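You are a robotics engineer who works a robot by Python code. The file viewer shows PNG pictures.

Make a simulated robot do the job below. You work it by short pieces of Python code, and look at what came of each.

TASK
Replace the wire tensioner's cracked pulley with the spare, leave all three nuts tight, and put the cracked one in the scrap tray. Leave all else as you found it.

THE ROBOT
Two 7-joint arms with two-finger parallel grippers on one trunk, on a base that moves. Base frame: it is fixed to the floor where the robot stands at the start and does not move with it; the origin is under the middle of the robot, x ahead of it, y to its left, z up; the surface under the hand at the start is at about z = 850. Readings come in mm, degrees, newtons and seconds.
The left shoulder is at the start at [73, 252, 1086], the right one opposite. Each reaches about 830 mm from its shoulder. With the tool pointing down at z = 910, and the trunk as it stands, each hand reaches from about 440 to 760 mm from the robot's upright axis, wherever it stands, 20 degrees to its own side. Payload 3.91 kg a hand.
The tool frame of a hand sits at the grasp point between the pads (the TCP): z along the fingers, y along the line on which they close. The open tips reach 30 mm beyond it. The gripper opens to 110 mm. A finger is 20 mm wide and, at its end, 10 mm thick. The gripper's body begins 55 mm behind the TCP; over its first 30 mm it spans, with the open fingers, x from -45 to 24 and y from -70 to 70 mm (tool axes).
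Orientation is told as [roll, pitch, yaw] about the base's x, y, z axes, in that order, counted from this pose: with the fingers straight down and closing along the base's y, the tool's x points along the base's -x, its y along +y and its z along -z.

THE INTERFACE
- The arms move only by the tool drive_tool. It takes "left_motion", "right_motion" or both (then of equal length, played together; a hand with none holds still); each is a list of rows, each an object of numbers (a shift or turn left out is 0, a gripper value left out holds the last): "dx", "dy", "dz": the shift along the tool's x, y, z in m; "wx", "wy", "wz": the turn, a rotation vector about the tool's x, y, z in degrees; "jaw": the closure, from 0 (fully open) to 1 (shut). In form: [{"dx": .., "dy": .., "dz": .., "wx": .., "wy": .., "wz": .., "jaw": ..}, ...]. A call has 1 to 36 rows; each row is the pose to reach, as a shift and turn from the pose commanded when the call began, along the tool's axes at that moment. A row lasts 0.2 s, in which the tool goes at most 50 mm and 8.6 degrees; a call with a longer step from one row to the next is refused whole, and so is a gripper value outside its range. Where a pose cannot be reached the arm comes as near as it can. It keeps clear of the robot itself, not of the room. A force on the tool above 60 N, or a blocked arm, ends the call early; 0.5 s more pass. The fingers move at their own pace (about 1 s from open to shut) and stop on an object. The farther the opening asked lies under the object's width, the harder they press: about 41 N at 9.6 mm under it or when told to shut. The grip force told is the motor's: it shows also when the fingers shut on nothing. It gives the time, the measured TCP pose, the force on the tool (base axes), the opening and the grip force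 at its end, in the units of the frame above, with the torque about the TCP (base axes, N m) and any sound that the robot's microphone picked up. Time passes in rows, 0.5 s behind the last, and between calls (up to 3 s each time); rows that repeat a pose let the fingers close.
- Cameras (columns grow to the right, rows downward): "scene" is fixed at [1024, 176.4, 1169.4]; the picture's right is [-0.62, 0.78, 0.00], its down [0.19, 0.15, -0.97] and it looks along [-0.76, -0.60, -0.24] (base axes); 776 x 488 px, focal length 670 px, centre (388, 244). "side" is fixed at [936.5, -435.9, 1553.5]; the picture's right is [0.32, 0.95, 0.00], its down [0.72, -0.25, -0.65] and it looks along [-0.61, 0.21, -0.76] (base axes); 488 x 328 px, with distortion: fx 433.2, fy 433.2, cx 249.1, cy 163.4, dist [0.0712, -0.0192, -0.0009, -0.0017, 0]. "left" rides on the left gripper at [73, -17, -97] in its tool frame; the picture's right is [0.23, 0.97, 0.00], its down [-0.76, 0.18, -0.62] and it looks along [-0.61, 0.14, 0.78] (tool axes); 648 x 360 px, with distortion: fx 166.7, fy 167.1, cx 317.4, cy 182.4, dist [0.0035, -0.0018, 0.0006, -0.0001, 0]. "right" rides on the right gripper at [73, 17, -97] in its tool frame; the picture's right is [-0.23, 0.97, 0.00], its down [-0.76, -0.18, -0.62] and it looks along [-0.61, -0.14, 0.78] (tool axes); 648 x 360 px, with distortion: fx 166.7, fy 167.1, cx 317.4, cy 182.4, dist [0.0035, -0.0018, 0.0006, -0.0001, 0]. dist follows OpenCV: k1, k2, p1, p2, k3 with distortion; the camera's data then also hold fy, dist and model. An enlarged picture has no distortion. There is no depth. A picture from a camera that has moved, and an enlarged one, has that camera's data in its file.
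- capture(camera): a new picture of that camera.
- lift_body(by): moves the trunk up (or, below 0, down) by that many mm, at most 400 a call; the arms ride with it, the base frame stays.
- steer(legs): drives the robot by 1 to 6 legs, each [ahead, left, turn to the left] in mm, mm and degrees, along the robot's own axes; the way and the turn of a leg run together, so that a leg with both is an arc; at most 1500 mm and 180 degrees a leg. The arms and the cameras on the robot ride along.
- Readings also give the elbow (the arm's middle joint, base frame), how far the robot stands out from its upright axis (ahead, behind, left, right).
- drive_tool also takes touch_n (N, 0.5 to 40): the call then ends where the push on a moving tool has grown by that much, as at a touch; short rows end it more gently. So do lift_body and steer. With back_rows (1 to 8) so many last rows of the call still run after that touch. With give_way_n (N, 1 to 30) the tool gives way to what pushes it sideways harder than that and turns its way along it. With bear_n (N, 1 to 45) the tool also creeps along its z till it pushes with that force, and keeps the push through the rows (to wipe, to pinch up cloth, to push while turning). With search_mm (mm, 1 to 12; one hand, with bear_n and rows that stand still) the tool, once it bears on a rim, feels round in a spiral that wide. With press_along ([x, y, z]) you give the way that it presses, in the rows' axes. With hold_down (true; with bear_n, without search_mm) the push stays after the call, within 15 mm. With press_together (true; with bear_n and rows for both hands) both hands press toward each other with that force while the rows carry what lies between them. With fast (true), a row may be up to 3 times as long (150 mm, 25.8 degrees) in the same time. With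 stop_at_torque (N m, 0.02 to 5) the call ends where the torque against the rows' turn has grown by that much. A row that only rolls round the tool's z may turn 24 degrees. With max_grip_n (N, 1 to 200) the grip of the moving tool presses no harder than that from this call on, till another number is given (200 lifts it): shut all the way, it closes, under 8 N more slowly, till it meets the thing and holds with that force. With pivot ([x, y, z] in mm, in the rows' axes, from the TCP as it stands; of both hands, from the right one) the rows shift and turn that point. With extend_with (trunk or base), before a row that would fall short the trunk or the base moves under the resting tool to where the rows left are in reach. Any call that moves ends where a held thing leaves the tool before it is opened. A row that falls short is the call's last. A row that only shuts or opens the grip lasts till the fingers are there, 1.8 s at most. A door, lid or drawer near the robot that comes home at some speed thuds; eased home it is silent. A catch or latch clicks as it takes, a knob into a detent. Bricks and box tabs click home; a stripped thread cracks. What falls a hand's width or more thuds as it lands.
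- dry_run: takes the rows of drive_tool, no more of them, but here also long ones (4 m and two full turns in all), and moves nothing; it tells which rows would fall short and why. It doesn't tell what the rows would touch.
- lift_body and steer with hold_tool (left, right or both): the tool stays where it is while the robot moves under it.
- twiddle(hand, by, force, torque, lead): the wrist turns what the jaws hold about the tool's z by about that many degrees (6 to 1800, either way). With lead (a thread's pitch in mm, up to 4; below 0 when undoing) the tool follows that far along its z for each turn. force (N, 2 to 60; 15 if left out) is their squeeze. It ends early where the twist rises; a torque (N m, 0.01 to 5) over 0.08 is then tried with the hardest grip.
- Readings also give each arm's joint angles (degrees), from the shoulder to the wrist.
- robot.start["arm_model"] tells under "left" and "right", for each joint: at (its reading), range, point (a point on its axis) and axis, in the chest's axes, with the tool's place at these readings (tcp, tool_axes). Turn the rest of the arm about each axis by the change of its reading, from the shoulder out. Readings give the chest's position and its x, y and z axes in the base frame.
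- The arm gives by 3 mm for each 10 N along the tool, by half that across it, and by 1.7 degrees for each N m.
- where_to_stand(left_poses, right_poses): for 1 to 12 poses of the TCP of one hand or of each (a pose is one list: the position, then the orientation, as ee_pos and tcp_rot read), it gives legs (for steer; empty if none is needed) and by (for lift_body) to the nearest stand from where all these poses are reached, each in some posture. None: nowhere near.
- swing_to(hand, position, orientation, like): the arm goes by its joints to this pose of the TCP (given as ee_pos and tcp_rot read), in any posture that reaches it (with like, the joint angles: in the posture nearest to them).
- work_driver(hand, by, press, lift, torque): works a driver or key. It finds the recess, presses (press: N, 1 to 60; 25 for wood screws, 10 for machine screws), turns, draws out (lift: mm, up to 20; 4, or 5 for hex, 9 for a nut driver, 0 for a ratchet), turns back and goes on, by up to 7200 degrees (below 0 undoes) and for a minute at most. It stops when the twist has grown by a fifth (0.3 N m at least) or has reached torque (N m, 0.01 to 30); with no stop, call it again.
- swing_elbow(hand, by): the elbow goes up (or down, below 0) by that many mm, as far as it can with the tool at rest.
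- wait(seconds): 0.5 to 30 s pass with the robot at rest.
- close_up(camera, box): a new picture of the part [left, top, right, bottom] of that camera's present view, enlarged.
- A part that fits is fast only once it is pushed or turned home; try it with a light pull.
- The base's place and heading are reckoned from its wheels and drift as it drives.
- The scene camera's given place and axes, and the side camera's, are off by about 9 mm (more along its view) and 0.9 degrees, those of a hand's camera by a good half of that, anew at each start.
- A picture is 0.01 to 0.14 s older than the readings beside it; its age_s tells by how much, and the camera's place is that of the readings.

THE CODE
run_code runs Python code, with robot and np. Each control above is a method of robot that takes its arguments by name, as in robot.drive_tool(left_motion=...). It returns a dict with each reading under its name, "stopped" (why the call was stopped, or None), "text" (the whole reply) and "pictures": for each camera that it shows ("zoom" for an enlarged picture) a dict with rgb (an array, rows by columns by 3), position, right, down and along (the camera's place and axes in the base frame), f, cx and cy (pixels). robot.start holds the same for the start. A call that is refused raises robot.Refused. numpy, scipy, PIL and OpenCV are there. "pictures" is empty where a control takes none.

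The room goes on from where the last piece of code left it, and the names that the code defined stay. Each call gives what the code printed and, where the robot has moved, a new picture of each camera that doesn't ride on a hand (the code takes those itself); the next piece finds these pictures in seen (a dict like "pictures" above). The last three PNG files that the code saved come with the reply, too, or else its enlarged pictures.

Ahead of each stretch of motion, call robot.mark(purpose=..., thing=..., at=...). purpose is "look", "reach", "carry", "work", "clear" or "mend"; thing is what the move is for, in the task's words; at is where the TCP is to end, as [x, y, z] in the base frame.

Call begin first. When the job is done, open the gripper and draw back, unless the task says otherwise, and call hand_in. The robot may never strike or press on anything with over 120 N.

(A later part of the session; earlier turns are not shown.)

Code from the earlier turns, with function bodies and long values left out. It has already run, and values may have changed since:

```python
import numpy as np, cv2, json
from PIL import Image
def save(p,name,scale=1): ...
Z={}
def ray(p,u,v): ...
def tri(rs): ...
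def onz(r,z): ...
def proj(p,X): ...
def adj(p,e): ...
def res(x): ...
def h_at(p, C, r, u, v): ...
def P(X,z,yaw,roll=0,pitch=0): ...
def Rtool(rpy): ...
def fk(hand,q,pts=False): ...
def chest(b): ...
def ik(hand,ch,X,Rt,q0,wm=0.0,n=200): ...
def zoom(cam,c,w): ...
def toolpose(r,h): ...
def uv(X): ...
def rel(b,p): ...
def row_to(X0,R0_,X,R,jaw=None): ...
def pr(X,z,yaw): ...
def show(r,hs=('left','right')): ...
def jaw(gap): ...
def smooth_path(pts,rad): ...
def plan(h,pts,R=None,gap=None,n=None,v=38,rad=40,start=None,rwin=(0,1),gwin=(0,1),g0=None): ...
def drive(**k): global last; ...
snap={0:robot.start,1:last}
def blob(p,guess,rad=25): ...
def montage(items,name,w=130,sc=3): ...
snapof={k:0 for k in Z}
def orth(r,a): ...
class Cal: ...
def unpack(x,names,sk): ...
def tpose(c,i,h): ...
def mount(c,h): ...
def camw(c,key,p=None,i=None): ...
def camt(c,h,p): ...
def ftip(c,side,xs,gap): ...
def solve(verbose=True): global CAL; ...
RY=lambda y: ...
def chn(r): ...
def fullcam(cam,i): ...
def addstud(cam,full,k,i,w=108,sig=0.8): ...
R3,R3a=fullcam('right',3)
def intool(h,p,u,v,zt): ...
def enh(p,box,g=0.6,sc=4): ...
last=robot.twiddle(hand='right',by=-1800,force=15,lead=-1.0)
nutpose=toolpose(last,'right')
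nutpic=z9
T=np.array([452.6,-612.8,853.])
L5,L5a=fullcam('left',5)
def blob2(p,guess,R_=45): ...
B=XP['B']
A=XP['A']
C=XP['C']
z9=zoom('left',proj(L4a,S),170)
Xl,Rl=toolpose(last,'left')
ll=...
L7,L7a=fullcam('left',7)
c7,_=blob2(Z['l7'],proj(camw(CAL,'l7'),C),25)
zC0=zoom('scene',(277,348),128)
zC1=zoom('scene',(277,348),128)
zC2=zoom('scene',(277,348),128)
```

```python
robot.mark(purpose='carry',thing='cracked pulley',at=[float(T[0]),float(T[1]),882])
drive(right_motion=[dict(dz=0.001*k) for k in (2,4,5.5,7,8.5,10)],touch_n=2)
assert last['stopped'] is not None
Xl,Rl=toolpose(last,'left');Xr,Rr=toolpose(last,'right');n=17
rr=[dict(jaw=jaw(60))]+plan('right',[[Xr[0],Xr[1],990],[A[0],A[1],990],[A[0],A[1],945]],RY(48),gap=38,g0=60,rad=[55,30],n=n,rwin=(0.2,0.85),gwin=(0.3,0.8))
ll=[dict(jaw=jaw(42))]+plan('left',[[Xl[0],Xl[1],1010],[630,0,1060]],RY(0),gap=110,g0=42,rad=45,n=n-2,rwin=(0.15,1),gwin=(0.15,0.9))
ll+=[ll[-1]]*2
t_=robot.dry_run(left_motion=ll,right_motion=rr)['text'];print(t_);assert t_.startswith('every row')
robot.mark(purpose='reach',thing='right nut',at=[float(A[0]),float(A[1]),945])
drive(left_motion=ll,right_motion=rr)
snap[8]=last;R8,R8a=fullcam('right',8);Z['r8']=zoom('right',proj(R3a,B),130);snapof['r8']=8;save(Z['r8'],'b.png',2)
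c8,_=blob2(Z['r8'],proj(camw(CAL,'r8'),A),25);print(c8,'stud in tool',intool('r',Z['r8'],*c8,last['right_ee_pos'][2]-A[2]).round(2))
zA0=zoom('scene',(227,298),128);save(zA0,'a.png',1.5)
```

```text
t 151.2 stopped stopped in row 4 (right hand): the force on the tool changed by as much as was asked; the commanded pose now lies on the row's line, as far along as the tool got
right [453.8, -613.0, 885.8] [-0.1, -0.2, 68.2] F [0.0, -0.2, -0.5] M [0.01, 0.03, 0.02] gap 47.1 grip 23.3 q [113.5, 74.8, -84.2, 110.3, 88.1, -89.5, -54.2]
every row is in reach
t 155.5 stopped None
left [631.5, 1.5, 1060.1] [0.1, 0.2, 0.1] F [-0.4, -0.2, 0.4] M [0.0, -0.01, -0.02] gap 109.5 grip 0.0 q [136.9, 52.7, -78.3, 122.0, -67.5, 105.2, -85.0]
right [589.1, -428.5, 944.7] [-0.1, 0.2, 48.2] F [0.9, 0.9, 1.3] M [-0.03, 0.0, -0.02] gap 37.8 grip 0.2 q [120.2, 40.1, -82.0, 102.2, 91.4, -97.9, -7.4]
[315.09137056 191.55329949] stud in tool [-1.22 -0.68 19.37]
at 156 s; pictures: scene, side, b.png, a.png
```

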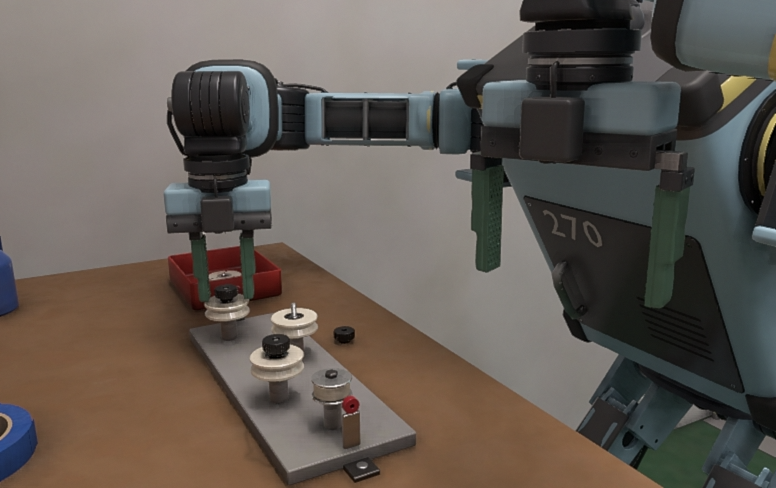

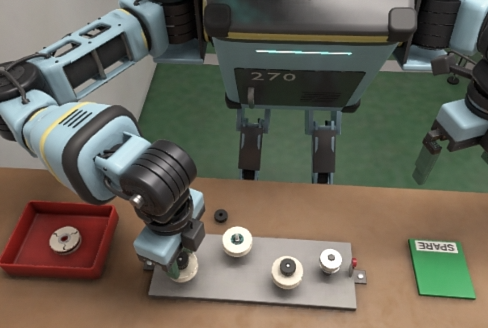

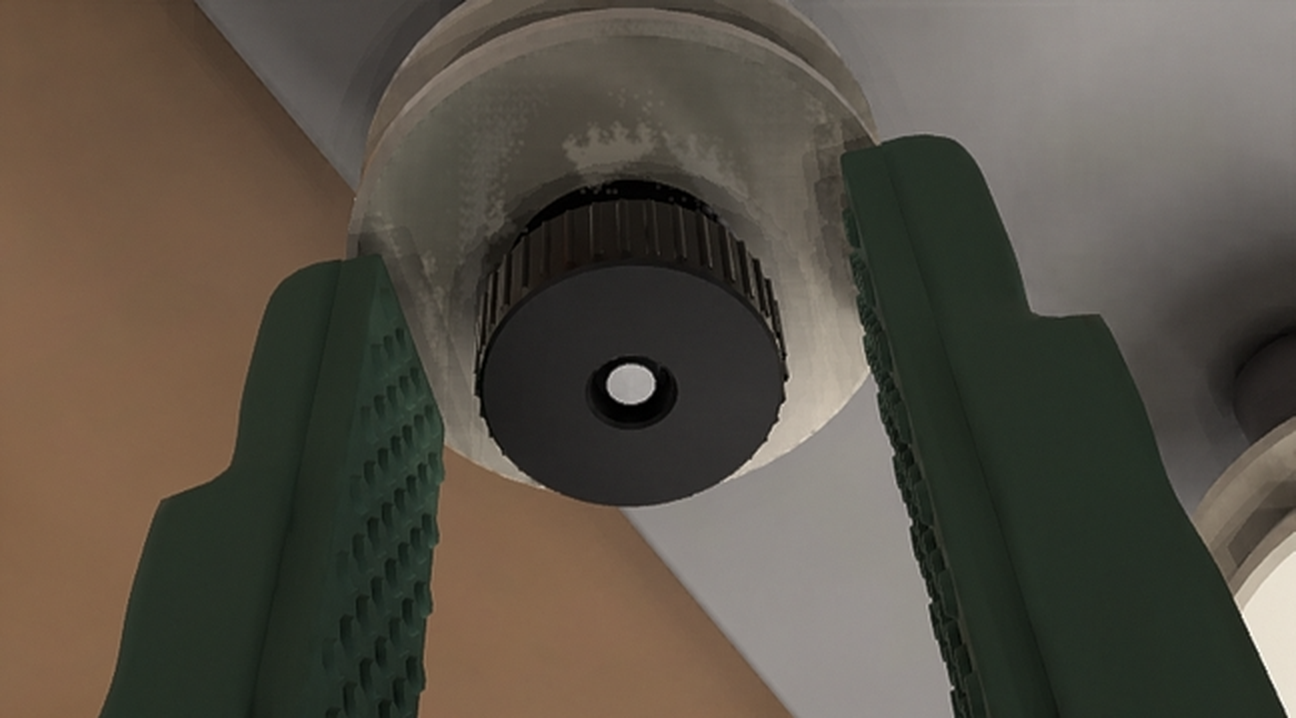

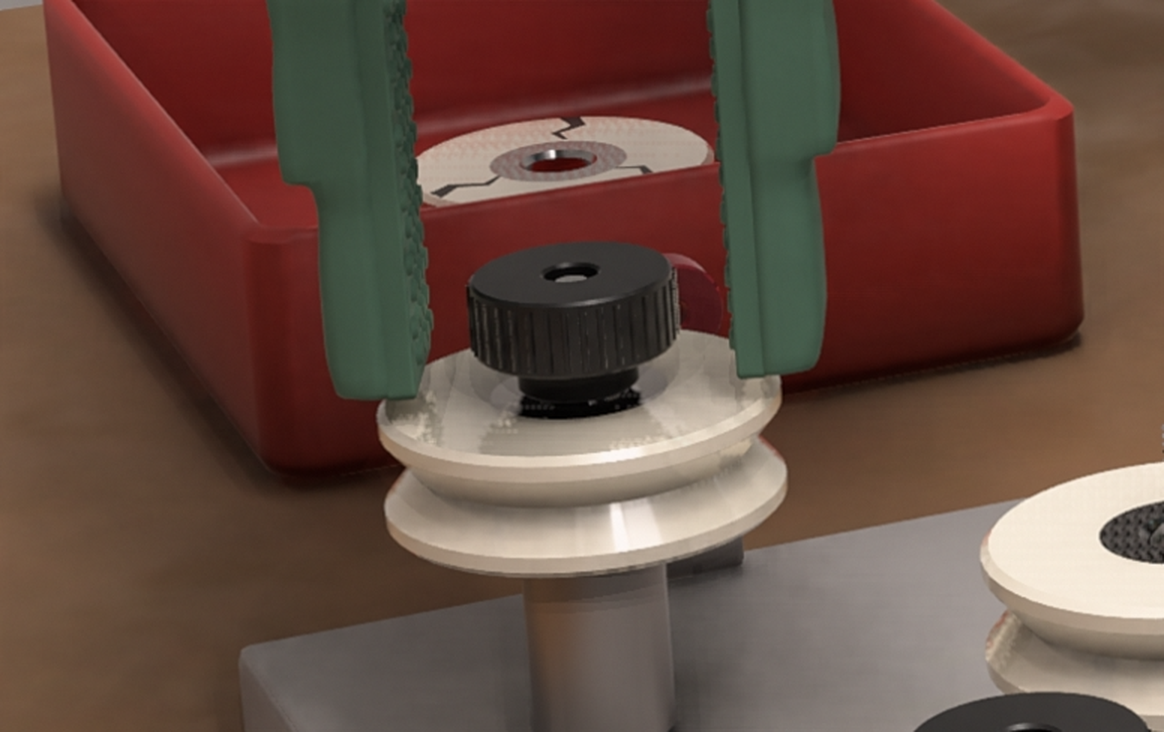

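```python
robot.mark(purpose='work',thing='right nut',at=[float(A[0]),float(A[1]),945])
o=dict(dx=-0.001,dy=-0.0006)
drive(right_motion=[dict(o,jaw=jaw(32)),dict(o,jaw=1.0)])
zA0=zoom('scene',(227,298),128);ra0=zoom('right',proj(R3a,B),130)
drive(right_motion=[dict(wz=3.5),dict(wz=7)])
zA1=zoom('scene',(227,298),128);ra1=zoom('right',proj(R3a,B),130)
Image.fromarray(np.vstack([enh(zA0,[290,170,480,290],sc=5),enh(zA1,[290,170,480,290],sc=5)])).save('b.png')
Image.fromarray(np.vstack([enh(ra0,[180,60,450,150]),enh(ra1,[180,60,450,150])])).save('a.png')
```

```text
t 156.2 stopped None
right [589.6, -428.8, 944.6] [0.0, 0.3, 48.2] F [-2.0, 0.0, 0.6] M [0.02, 0.06, 0.04] gap 23.2 grip 40.9 q [120.2, 40.0, -82.0, 101.9, 91.4, -98.0, -7.6]
t 157.4 stopped None
right [589.7, -427.9, 943.0] [0.1, 0.1, 41.6] F [1.4, 1.4, -0.1] M [-0.02, -0.06, 0.34] gap 23.5 grip 40.8 q [120.0, 40.0, -81.7, 102.0, 91.4, -97.9, -1.0]
at 157 s; pictures: scene, side, b.png, a.png
```

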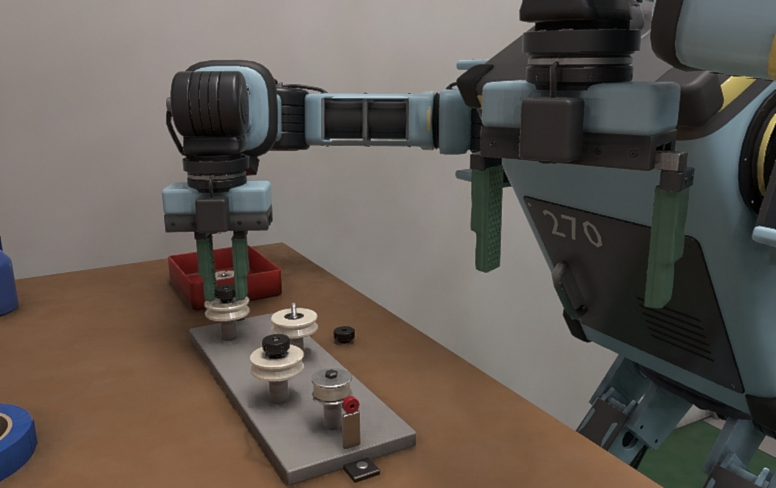

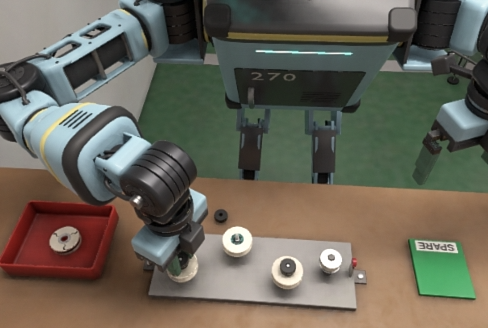

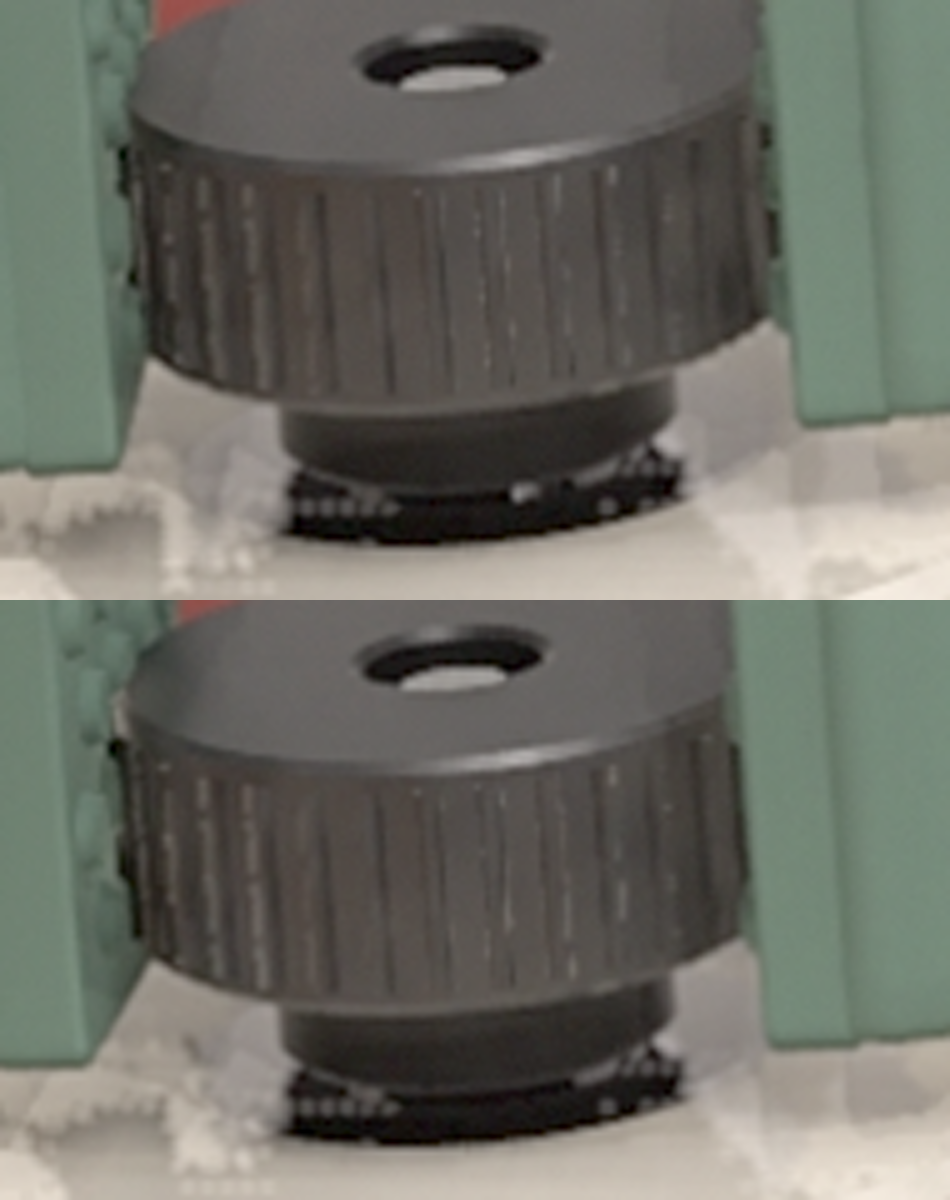

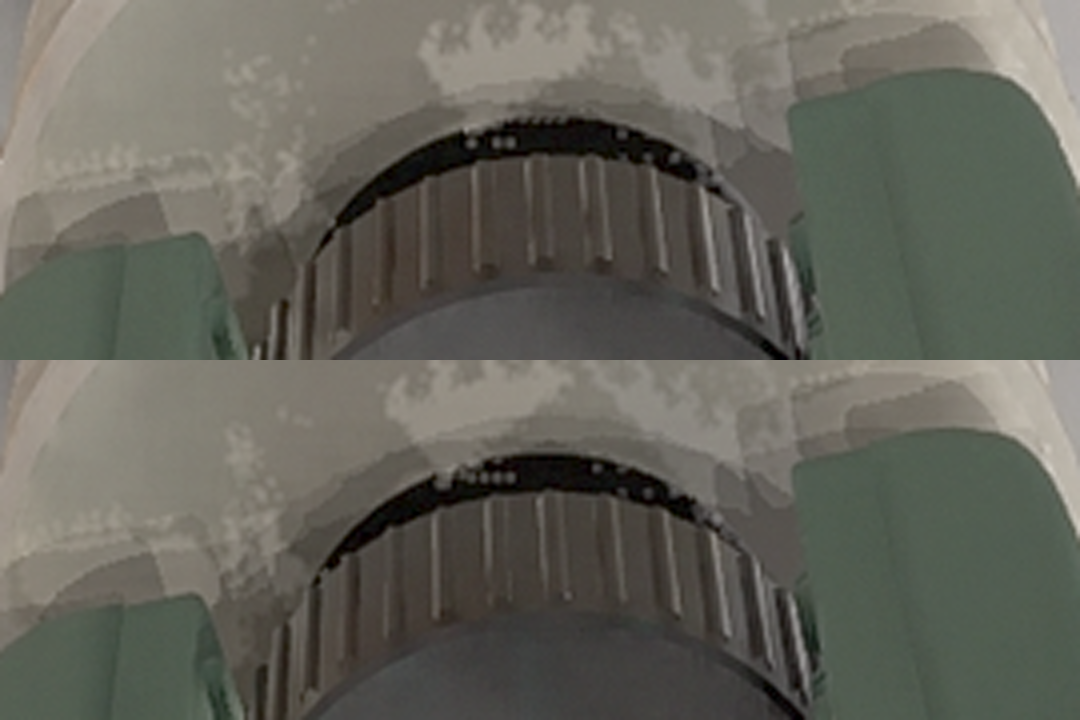

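```python
Xn,Rn=nutpose
ntool=intool('r',nutpic,635/2,375/2,19.6);print('nut in tool when set down',ntool.round(2))
N=Xn+Rn@ntool;print('nut top',N.round(1))
p5=camw(CAL,'s5');print('scene',onz(ray(p5,1048/1.5,592/1.5),N[2]).round(1),'left cam',onz(ray(camw(CAL,'l',L5,5),757/2,150/2),N[2]).round(1), tri([ray(p5,1048/1.5,592/1.5),ray(camw(CAL,'l',L5,5),757/2,150/2)]))
Xr,Rr=toolpose(last,'right')
rr=[dict(jaw=jaw(38))]+plan('right',[[Xr[0],Xr[1],980],[N[0],N[1],980],[N[0],N[1],884.2]],RY(60),rad=[25,45],n=14,rwin=(0.1,0.8))
t_=robot.dry_run(right_motion=rr)['text'];print(t_);assert t_.startswith('every row')
robot.mark(purpose='reach',thing="the pulley's loose nut",at=[float(N[0]),float(N[1]),884])
drive(right_motion=rr)
z9=zoom('right',proj(R3a,B),130);save(z9,'b.png',2)
z8=zoom('scene',(330,322),128);save(z8,'a.png',1.5)
```

```text
nut in tool when set down [-0.35 -0.08 19.6 ]
nut top [ 489.3 -337.5  863.6]
scene [ 487.8 -339.1  863.6] left cam [ 489.6 -337.   863.6] (array([ 489.83243277, -337.22341744,  864.70938983]), [0.0, 0.0])
every row is in reach
t 161.6 stopped None
right [490.4, -336.6, 885.6] [-0.3, -0.2, 59.3] F [-0.2, -0.1, -0.4] M [-0.01, 0.01, 0.04] gap 37.6 grip 0.0 q [114.5, 40.4, -86.2, 128.0, 86.1, -92.6, 6.4]
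at 162 s; pictures: scene, side, b.png, a.png
```

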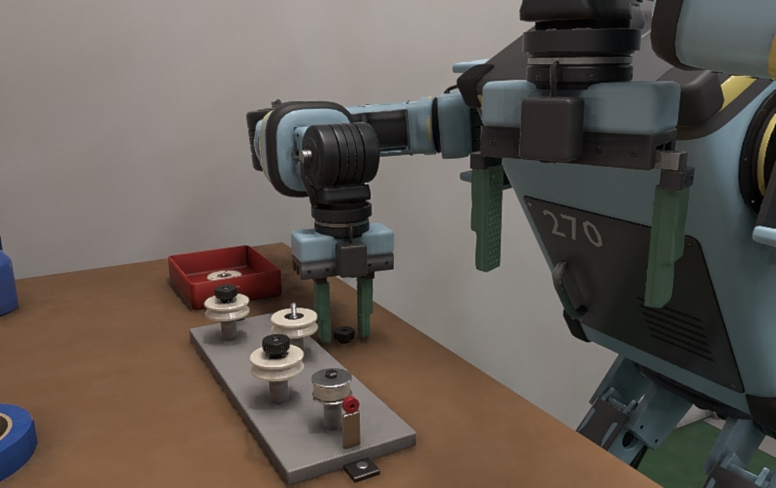

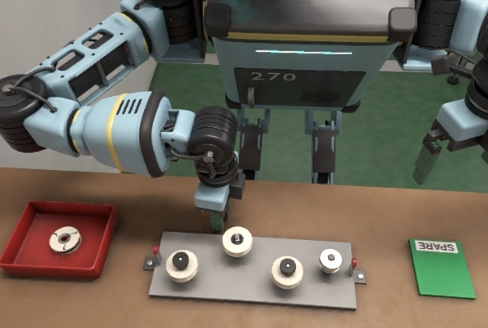

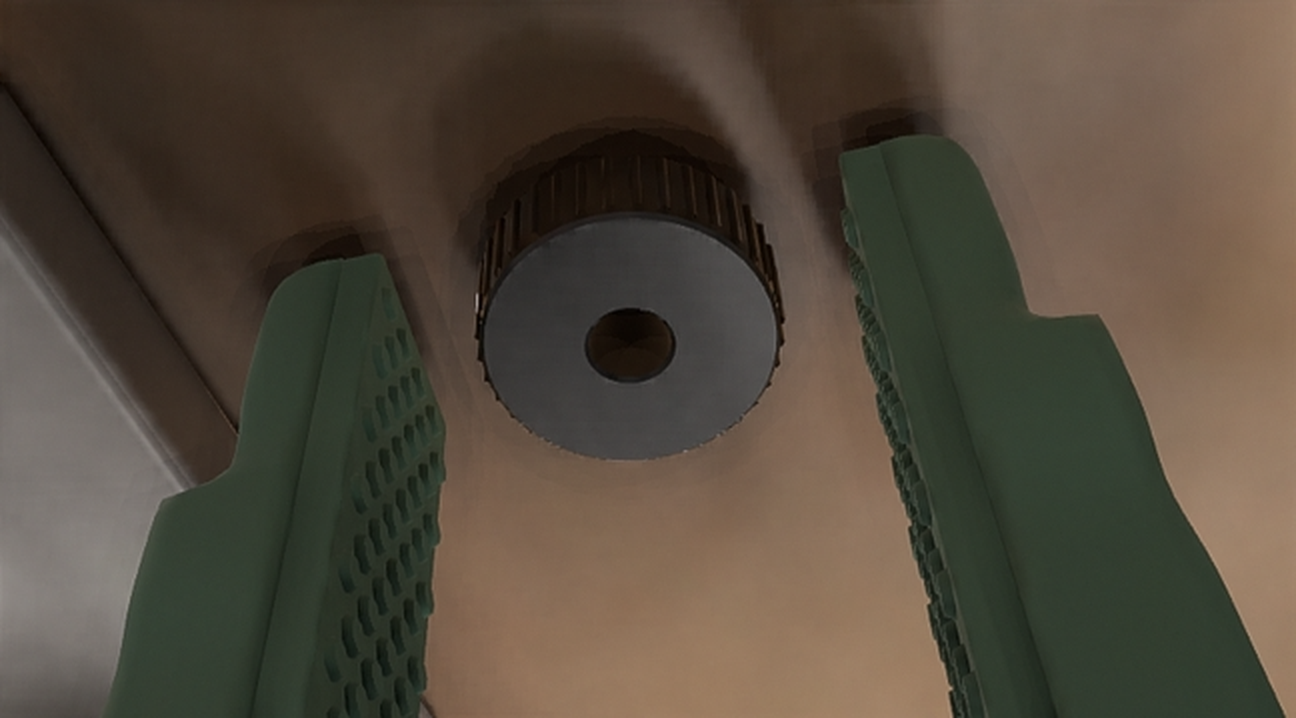

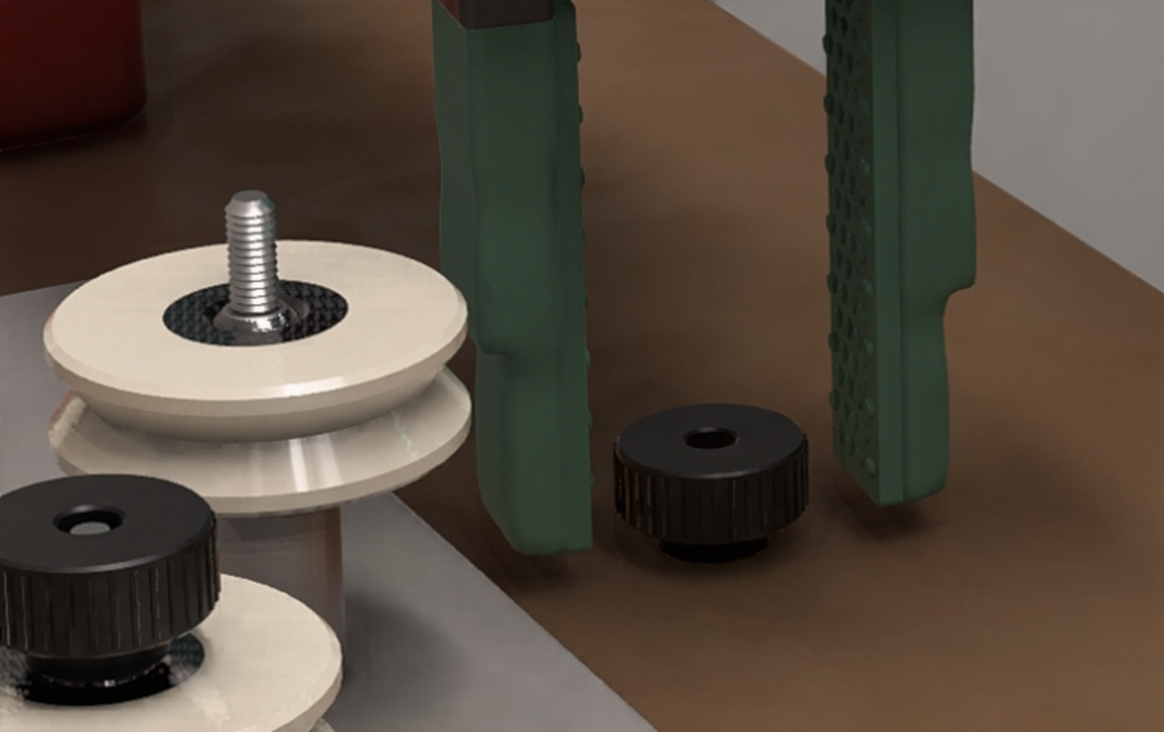

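```python
nt=intool('r',z9,630/2,345/2,21.1);print(nt.round(2), 'ref',intool('r',Z['r3B'],635/2,380/2,19.2).round(2))
Xr,Rr=toolpose(last,'right');Nw=Xr+Rr@nt
g=row_to(Xr,Rr,[Nw[0],Nw[1],Nw[2]+19.5],RY(59.3))
drive(right_motion=[dict(g,jaw=jaw(33)),dict(g,jaw=jaw(17))])
z10=zoom('right',proj(R3a,B),130);save(z10,'c.png',2)
assert 21<last['right_finger_gap']<26
Xr,Rr=toolpose(last,'right')
rr=plan('right',[[Xr[0],Xr[1],982],[B[0],B[1],982],[B[0],B[1],965]],RY(55),rad=[22,15],n=11,rwin=(0.1,0.8))
robot.mark(purpose='carry',thing="the pulley's nut",at=[float(B[0]),float(B[1]),950])
drive(right_motion=rr)
snap[9]=last;Z['r9']=zoom('right',proj(R3a,B),170);snapof['r9']=9;save(Z['r9'],'b.png',2)
Z['s9']=zoom('scene',(293,305),128);snapof['s9']=9;save(Z['s9'],'a.png',1.5)
```

```text
[ 1.34 -0.07 21.1 ] ref [-0.57 -0.14 19.2 ]
t 162.4 stopped None
right [489.3, -337.8, 885.2] [0.3, 0.2, 59.3] F [-0.8, -0.7, -0.7] M [0.0, 0.0, -0.02] gap 23.4 grip 27.8 q [114.4, 40.5, -86.3, 127.7, 86.3, -92.8, 6.0]
t 165.1 stopped None
right [576.2, -329.1, 963.9] [-0.1, 0.0, 55.2] F [0.3, 0.4, 0.4] M [0.03, 0.02, -0.02] gap 23.4 grip 27.4 q [121.9, 30.0, -80.9, 107.7, 94.2, -99.0, 1.5]
at 165 s; pictures: scene, side, c.png, b.png, a.png
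```

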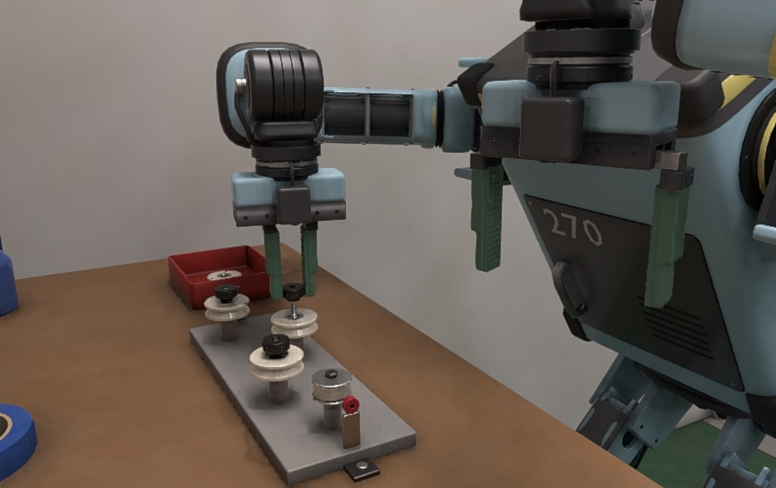

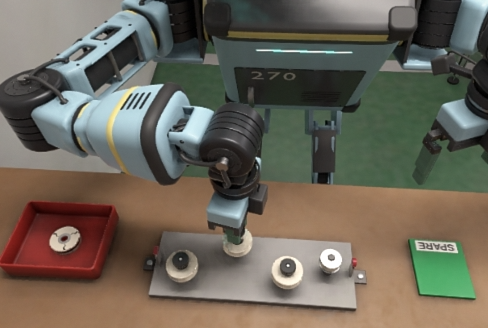

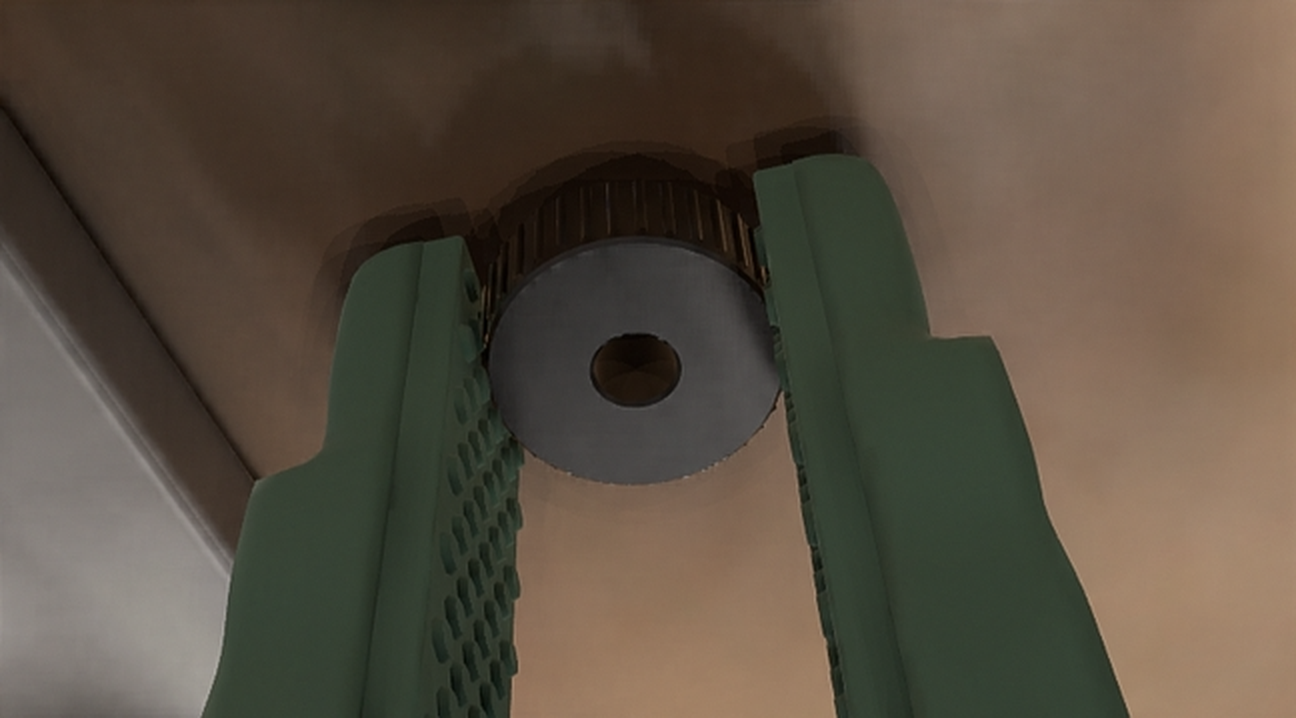

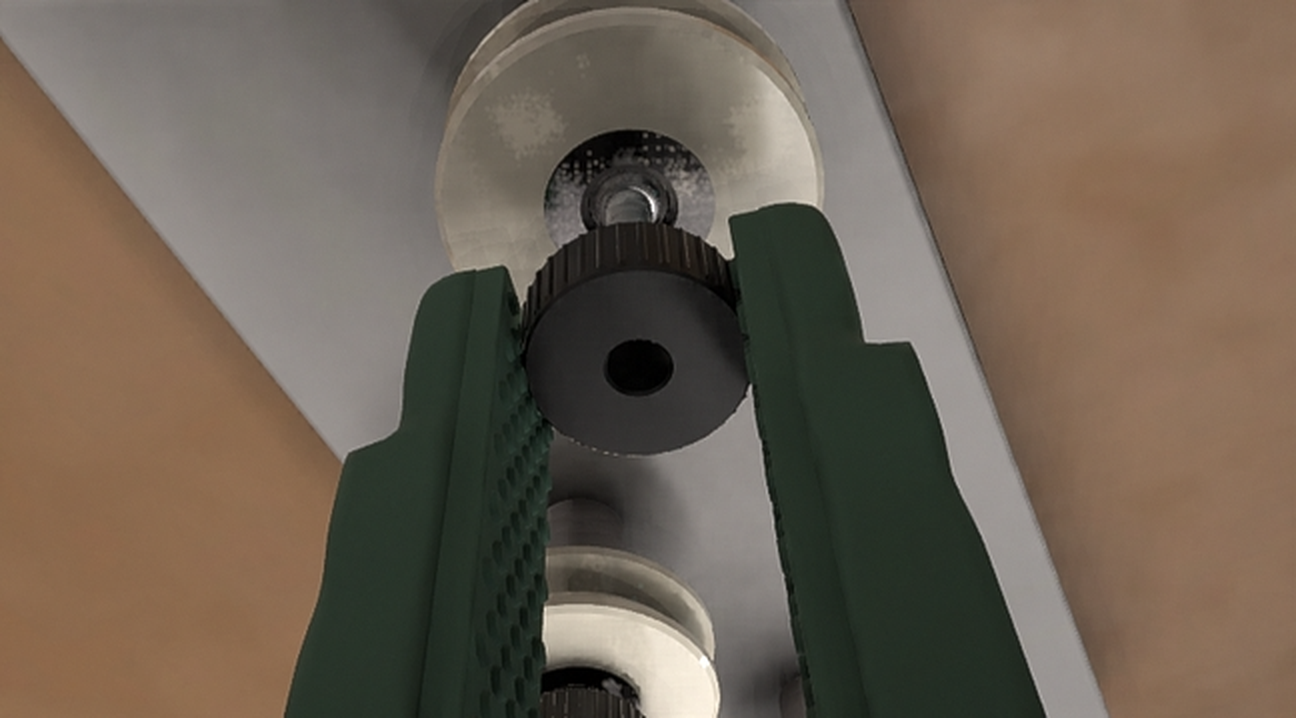

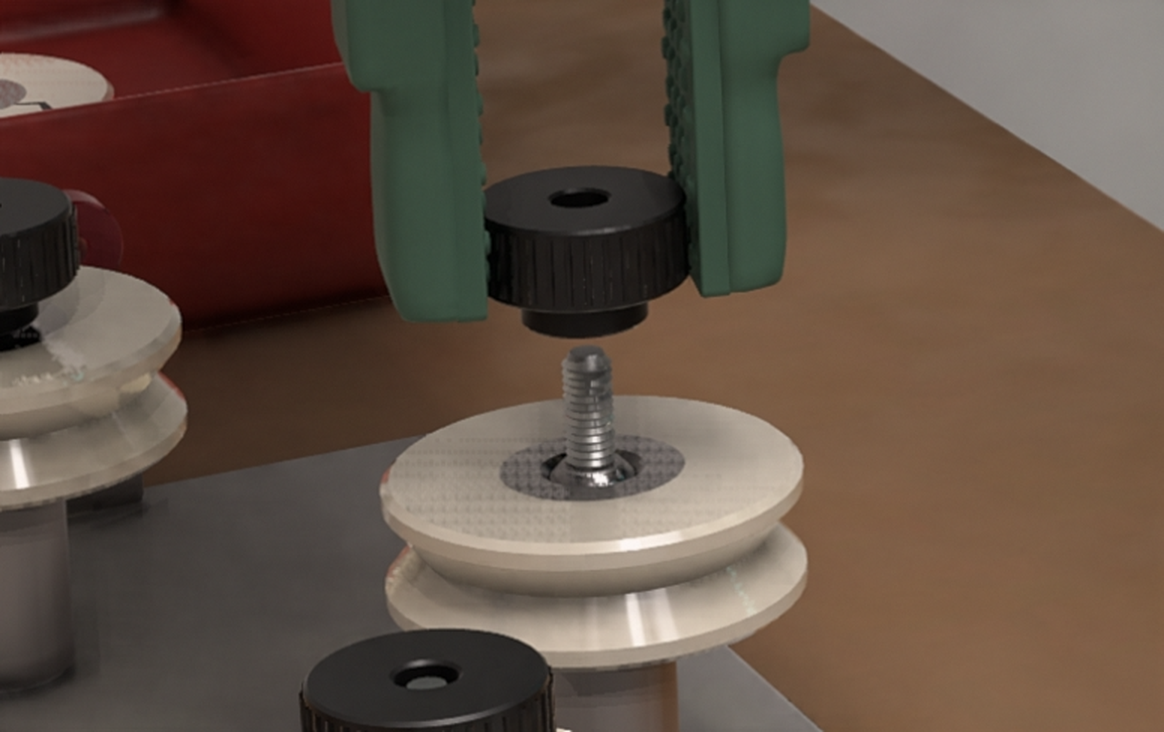

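```python
pr9=camw(CAL,'r9');ps9=camw(CAL,'s9')
im=np.asarray(Z['r9']['rgb']).astype(np.uint8).copy();im=cv2.resize(im,None,fx=4,fy=4,interpolation=cv2.INTER_CUBIC)
hub,e1=tri([ray(pr9,630/2,206/2),ray(ps9,592.5/1.5,467/1.5)]);nut,e2=tri([ray(pr9,639/2,367/2),ray(ps9,579.5/1.5,198/1.5)])
print(hub.round(2),e1,nut.round(2),e2,'offset',(hub-nut).round(2),'B',B.round(2))
for c,r_ in [(hub,11.0),(nut,3.6),(nut,12.3)]:
    pts=np.array([proj(pr9,c+[r_*np.cos(a),r_*np.sin(a),0]) for a in np.linspace(0,2*np.pi,40)])*4+1.5
    for q in pts: cv2.circle(im,(int(q[0]),int(q[1])),2,(255,0,0),-1)
Image.fromarray(im[180:980,900:1700]).save('a.png')
```

```text
[ 575.43 -330.06  910.51] [0.1, 0.1] [ 576.18 -329.23  944.6 ] [0.1, 0.1] offset [ -0.74  -0.82 -34.09] B [ 575.44 -330.48  925.22]
at 165 s; pictures: a.png
```

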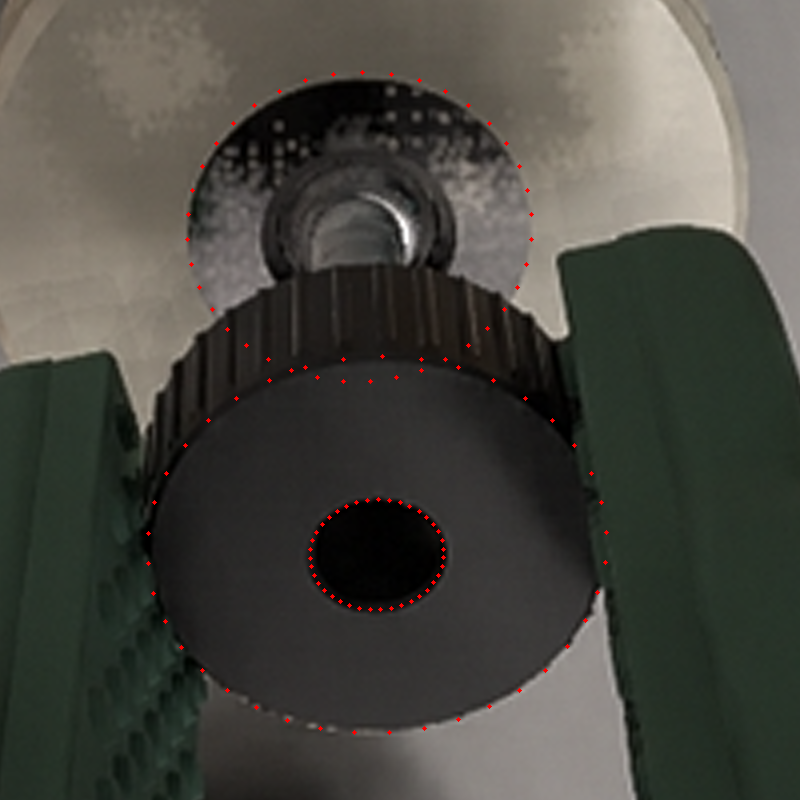

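```python
Xr,Rr=toolpose(last,'right')
rows=[row_to(Xr,Rr,Xr+[-0.6,-0.7,-d],RY(55.2)) for d in (1.5,3,4.5,6,8,10,11.5,13,14,15,16,17,18)]
drive(right_motion=rows,touch_n=4)
z8=zoom('scene',(293,312),128);save(z8,'a.png',1.5)
z9=zoom('right',proj(R3a,B),130);save(z9,'b.png',2)
```

```text
t 168.0 stopped stopped in row 12 (right hand): the force on the tool changed by as much as was asked; the commanded pose now lies on the row's line, as far along as the tool got
right [575.1, -330.5, 950.1] [0.1, 0.0, 55.1] F [0.0, 0.2, 0.8] M [-0.03, 0.03, 0.04] gap 23.4 grip 24.1 q [120.5, 30.3, -81.6, 108.3, 92.7, -98.0, 1.5]
at 168 s; pictures: scene, side, a.png, b.png
```

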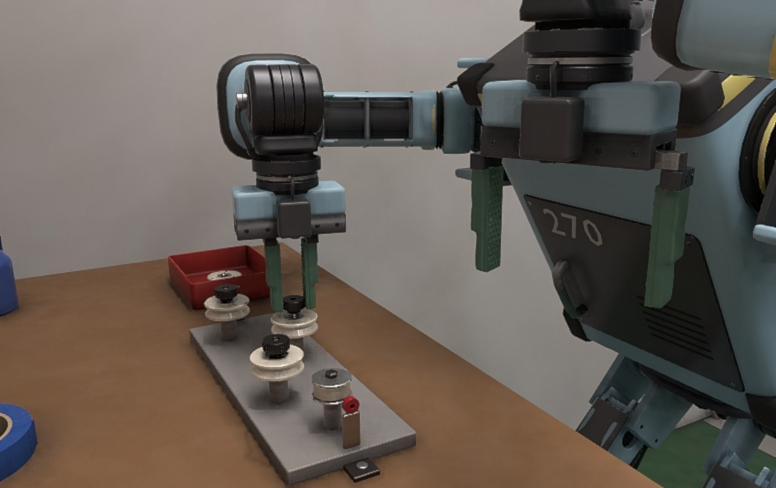

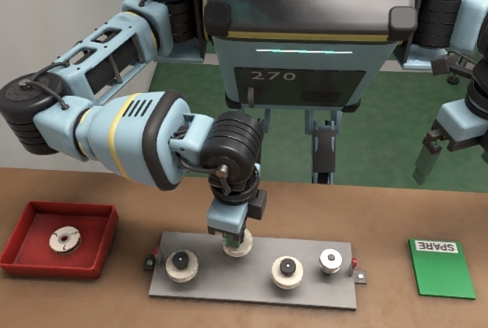

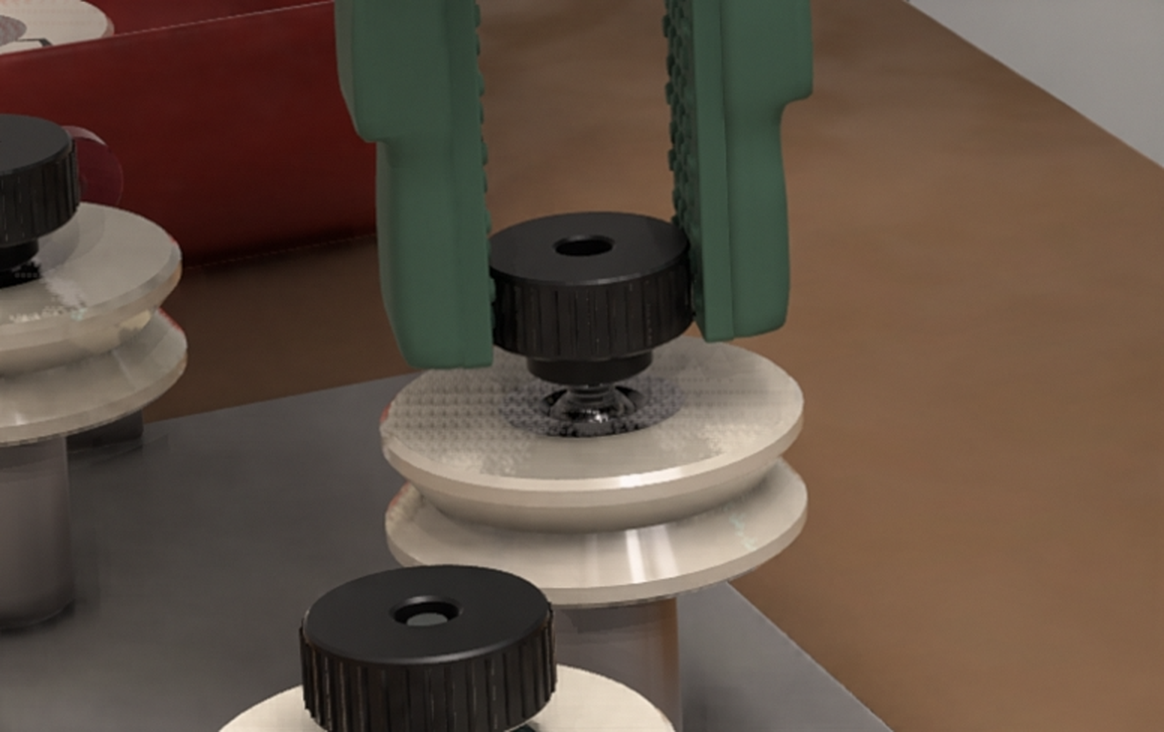

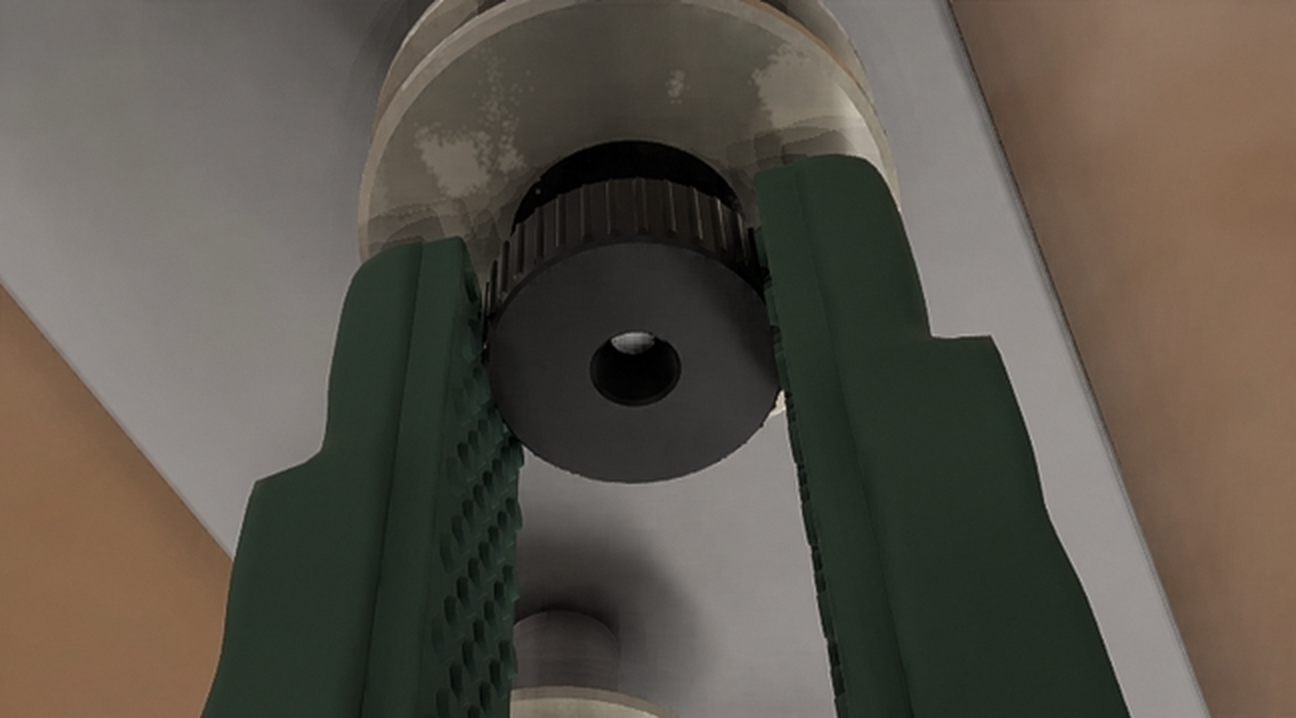

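```python
robot.mark(purpose='work',thing="the new pulley's nut",at=[575.3,-330.5,948.5])
last=robot.twiddle(hand='right',by=600,force=15,lead=1.0);show(last,['right']);print(last['text'][-200:])
z8=zoom('scene',(293,312),128);save(z8,'a.png',1.5)
z9=zoom('right',proj(R3a,B),130);save(z9,'b.png',2)
```

```text
t 203.7 stopped None
right [575.8, -329.9, 948.1] [-0.1, -0.4, -5.1] F [-0.2, 0.1, -0.3] M [0.0, -0.01, 0.0] gap 36.8 grip 0.0 q [103.4, 25.2, -61.1, 108.6, 80.7, -114.8, 60.9]
nds out: [514.0, 305.0, 568.0, 442.0]
chest position: [232.6, -83.4, 1101.6]
chest axes: [[0.8025, -0.3162, -0.5059], [0.3666, 0.9304, 0.0], [0.4707, -0.1855, 0.8626]]
fingers rolled: 600.0
strokes: 5
at 204 s; pictures: scene, side, a.png, b.png
```

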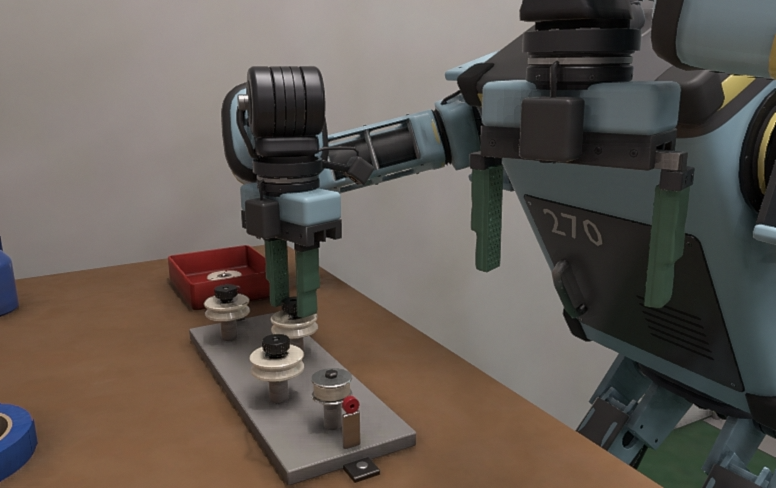

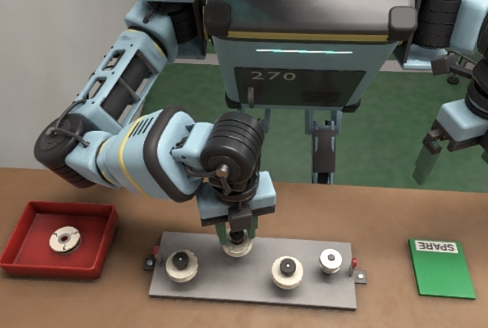

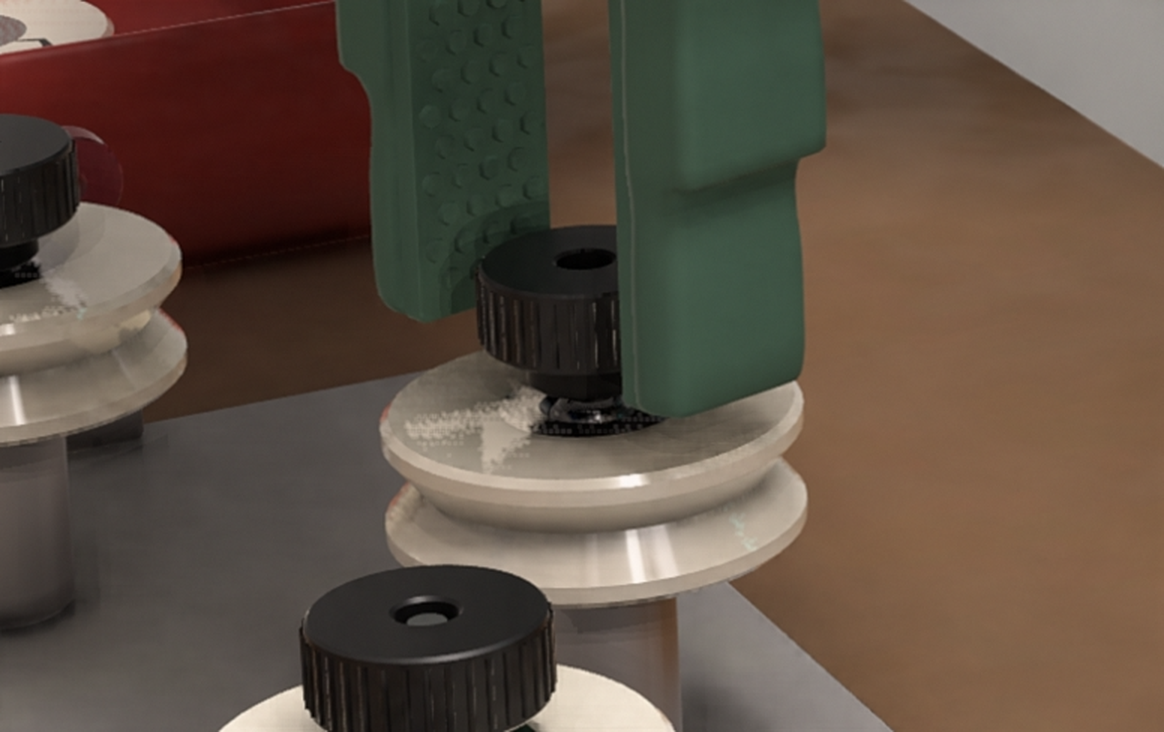

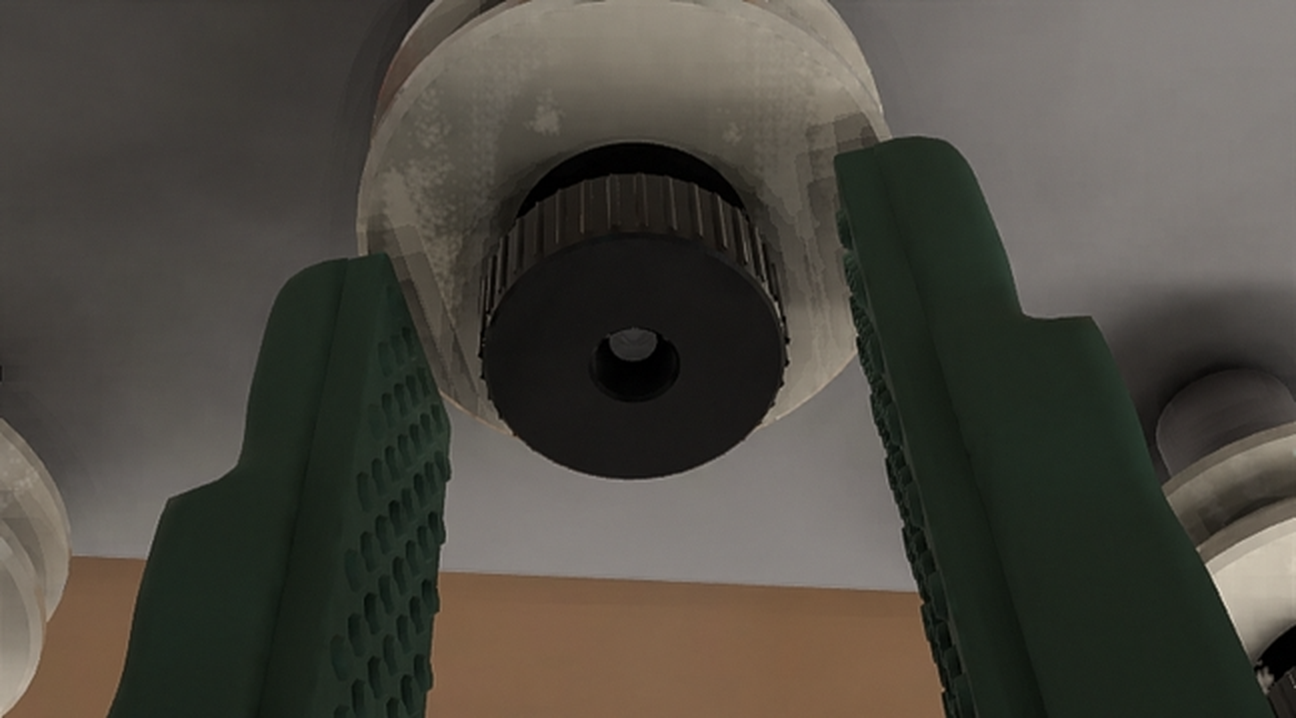

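```python
robot.mark(purpose='work',thing="the new pulley's nut",at=[575.5,-330.3,945.7])
last=robot.twiddle(hand='right',by=1020,force=15,torque=0.35,lead=1.0);show(last,['right']);print(last['text'][-300:])
z8=zoom('scene',(293,312),128);save(z8,'a.png',1.5)
z9=zoom('right',proj(R3a,B),130);save(z9,'b.png',2)
```

```text
t 273.9 stopped the twist at the wrist rose to the torque asked for
right [574.8, -330.2, 946.1] [-0.9, -0.3, 52.9] F [0.1, -1.2, 0.4] M [-0.01, 0.0, -0.02] gap 37.4 grip 0.0 q [104.6, 26.1, -63.0, 109.0, 81.3, -112.9, 3.2]
x, y, heading: [176.6, -63.6, -21.6]
stands out: [526.0, 305.0, 568.0, 446.0]
chest position: [232.6, -83.4, 1101.6]
chest axes: [[0.8025, -0.3162, -0.506], [0.3666, 0.9304, 0.0], [0.4707, -0.1855, 0.8626]]
fingers rolled: 840.0
strokes: 9
stopped: the twist at the wrist rose to the torque asked for
at 274 s; pictures: scene, side, a.png, b.png
```

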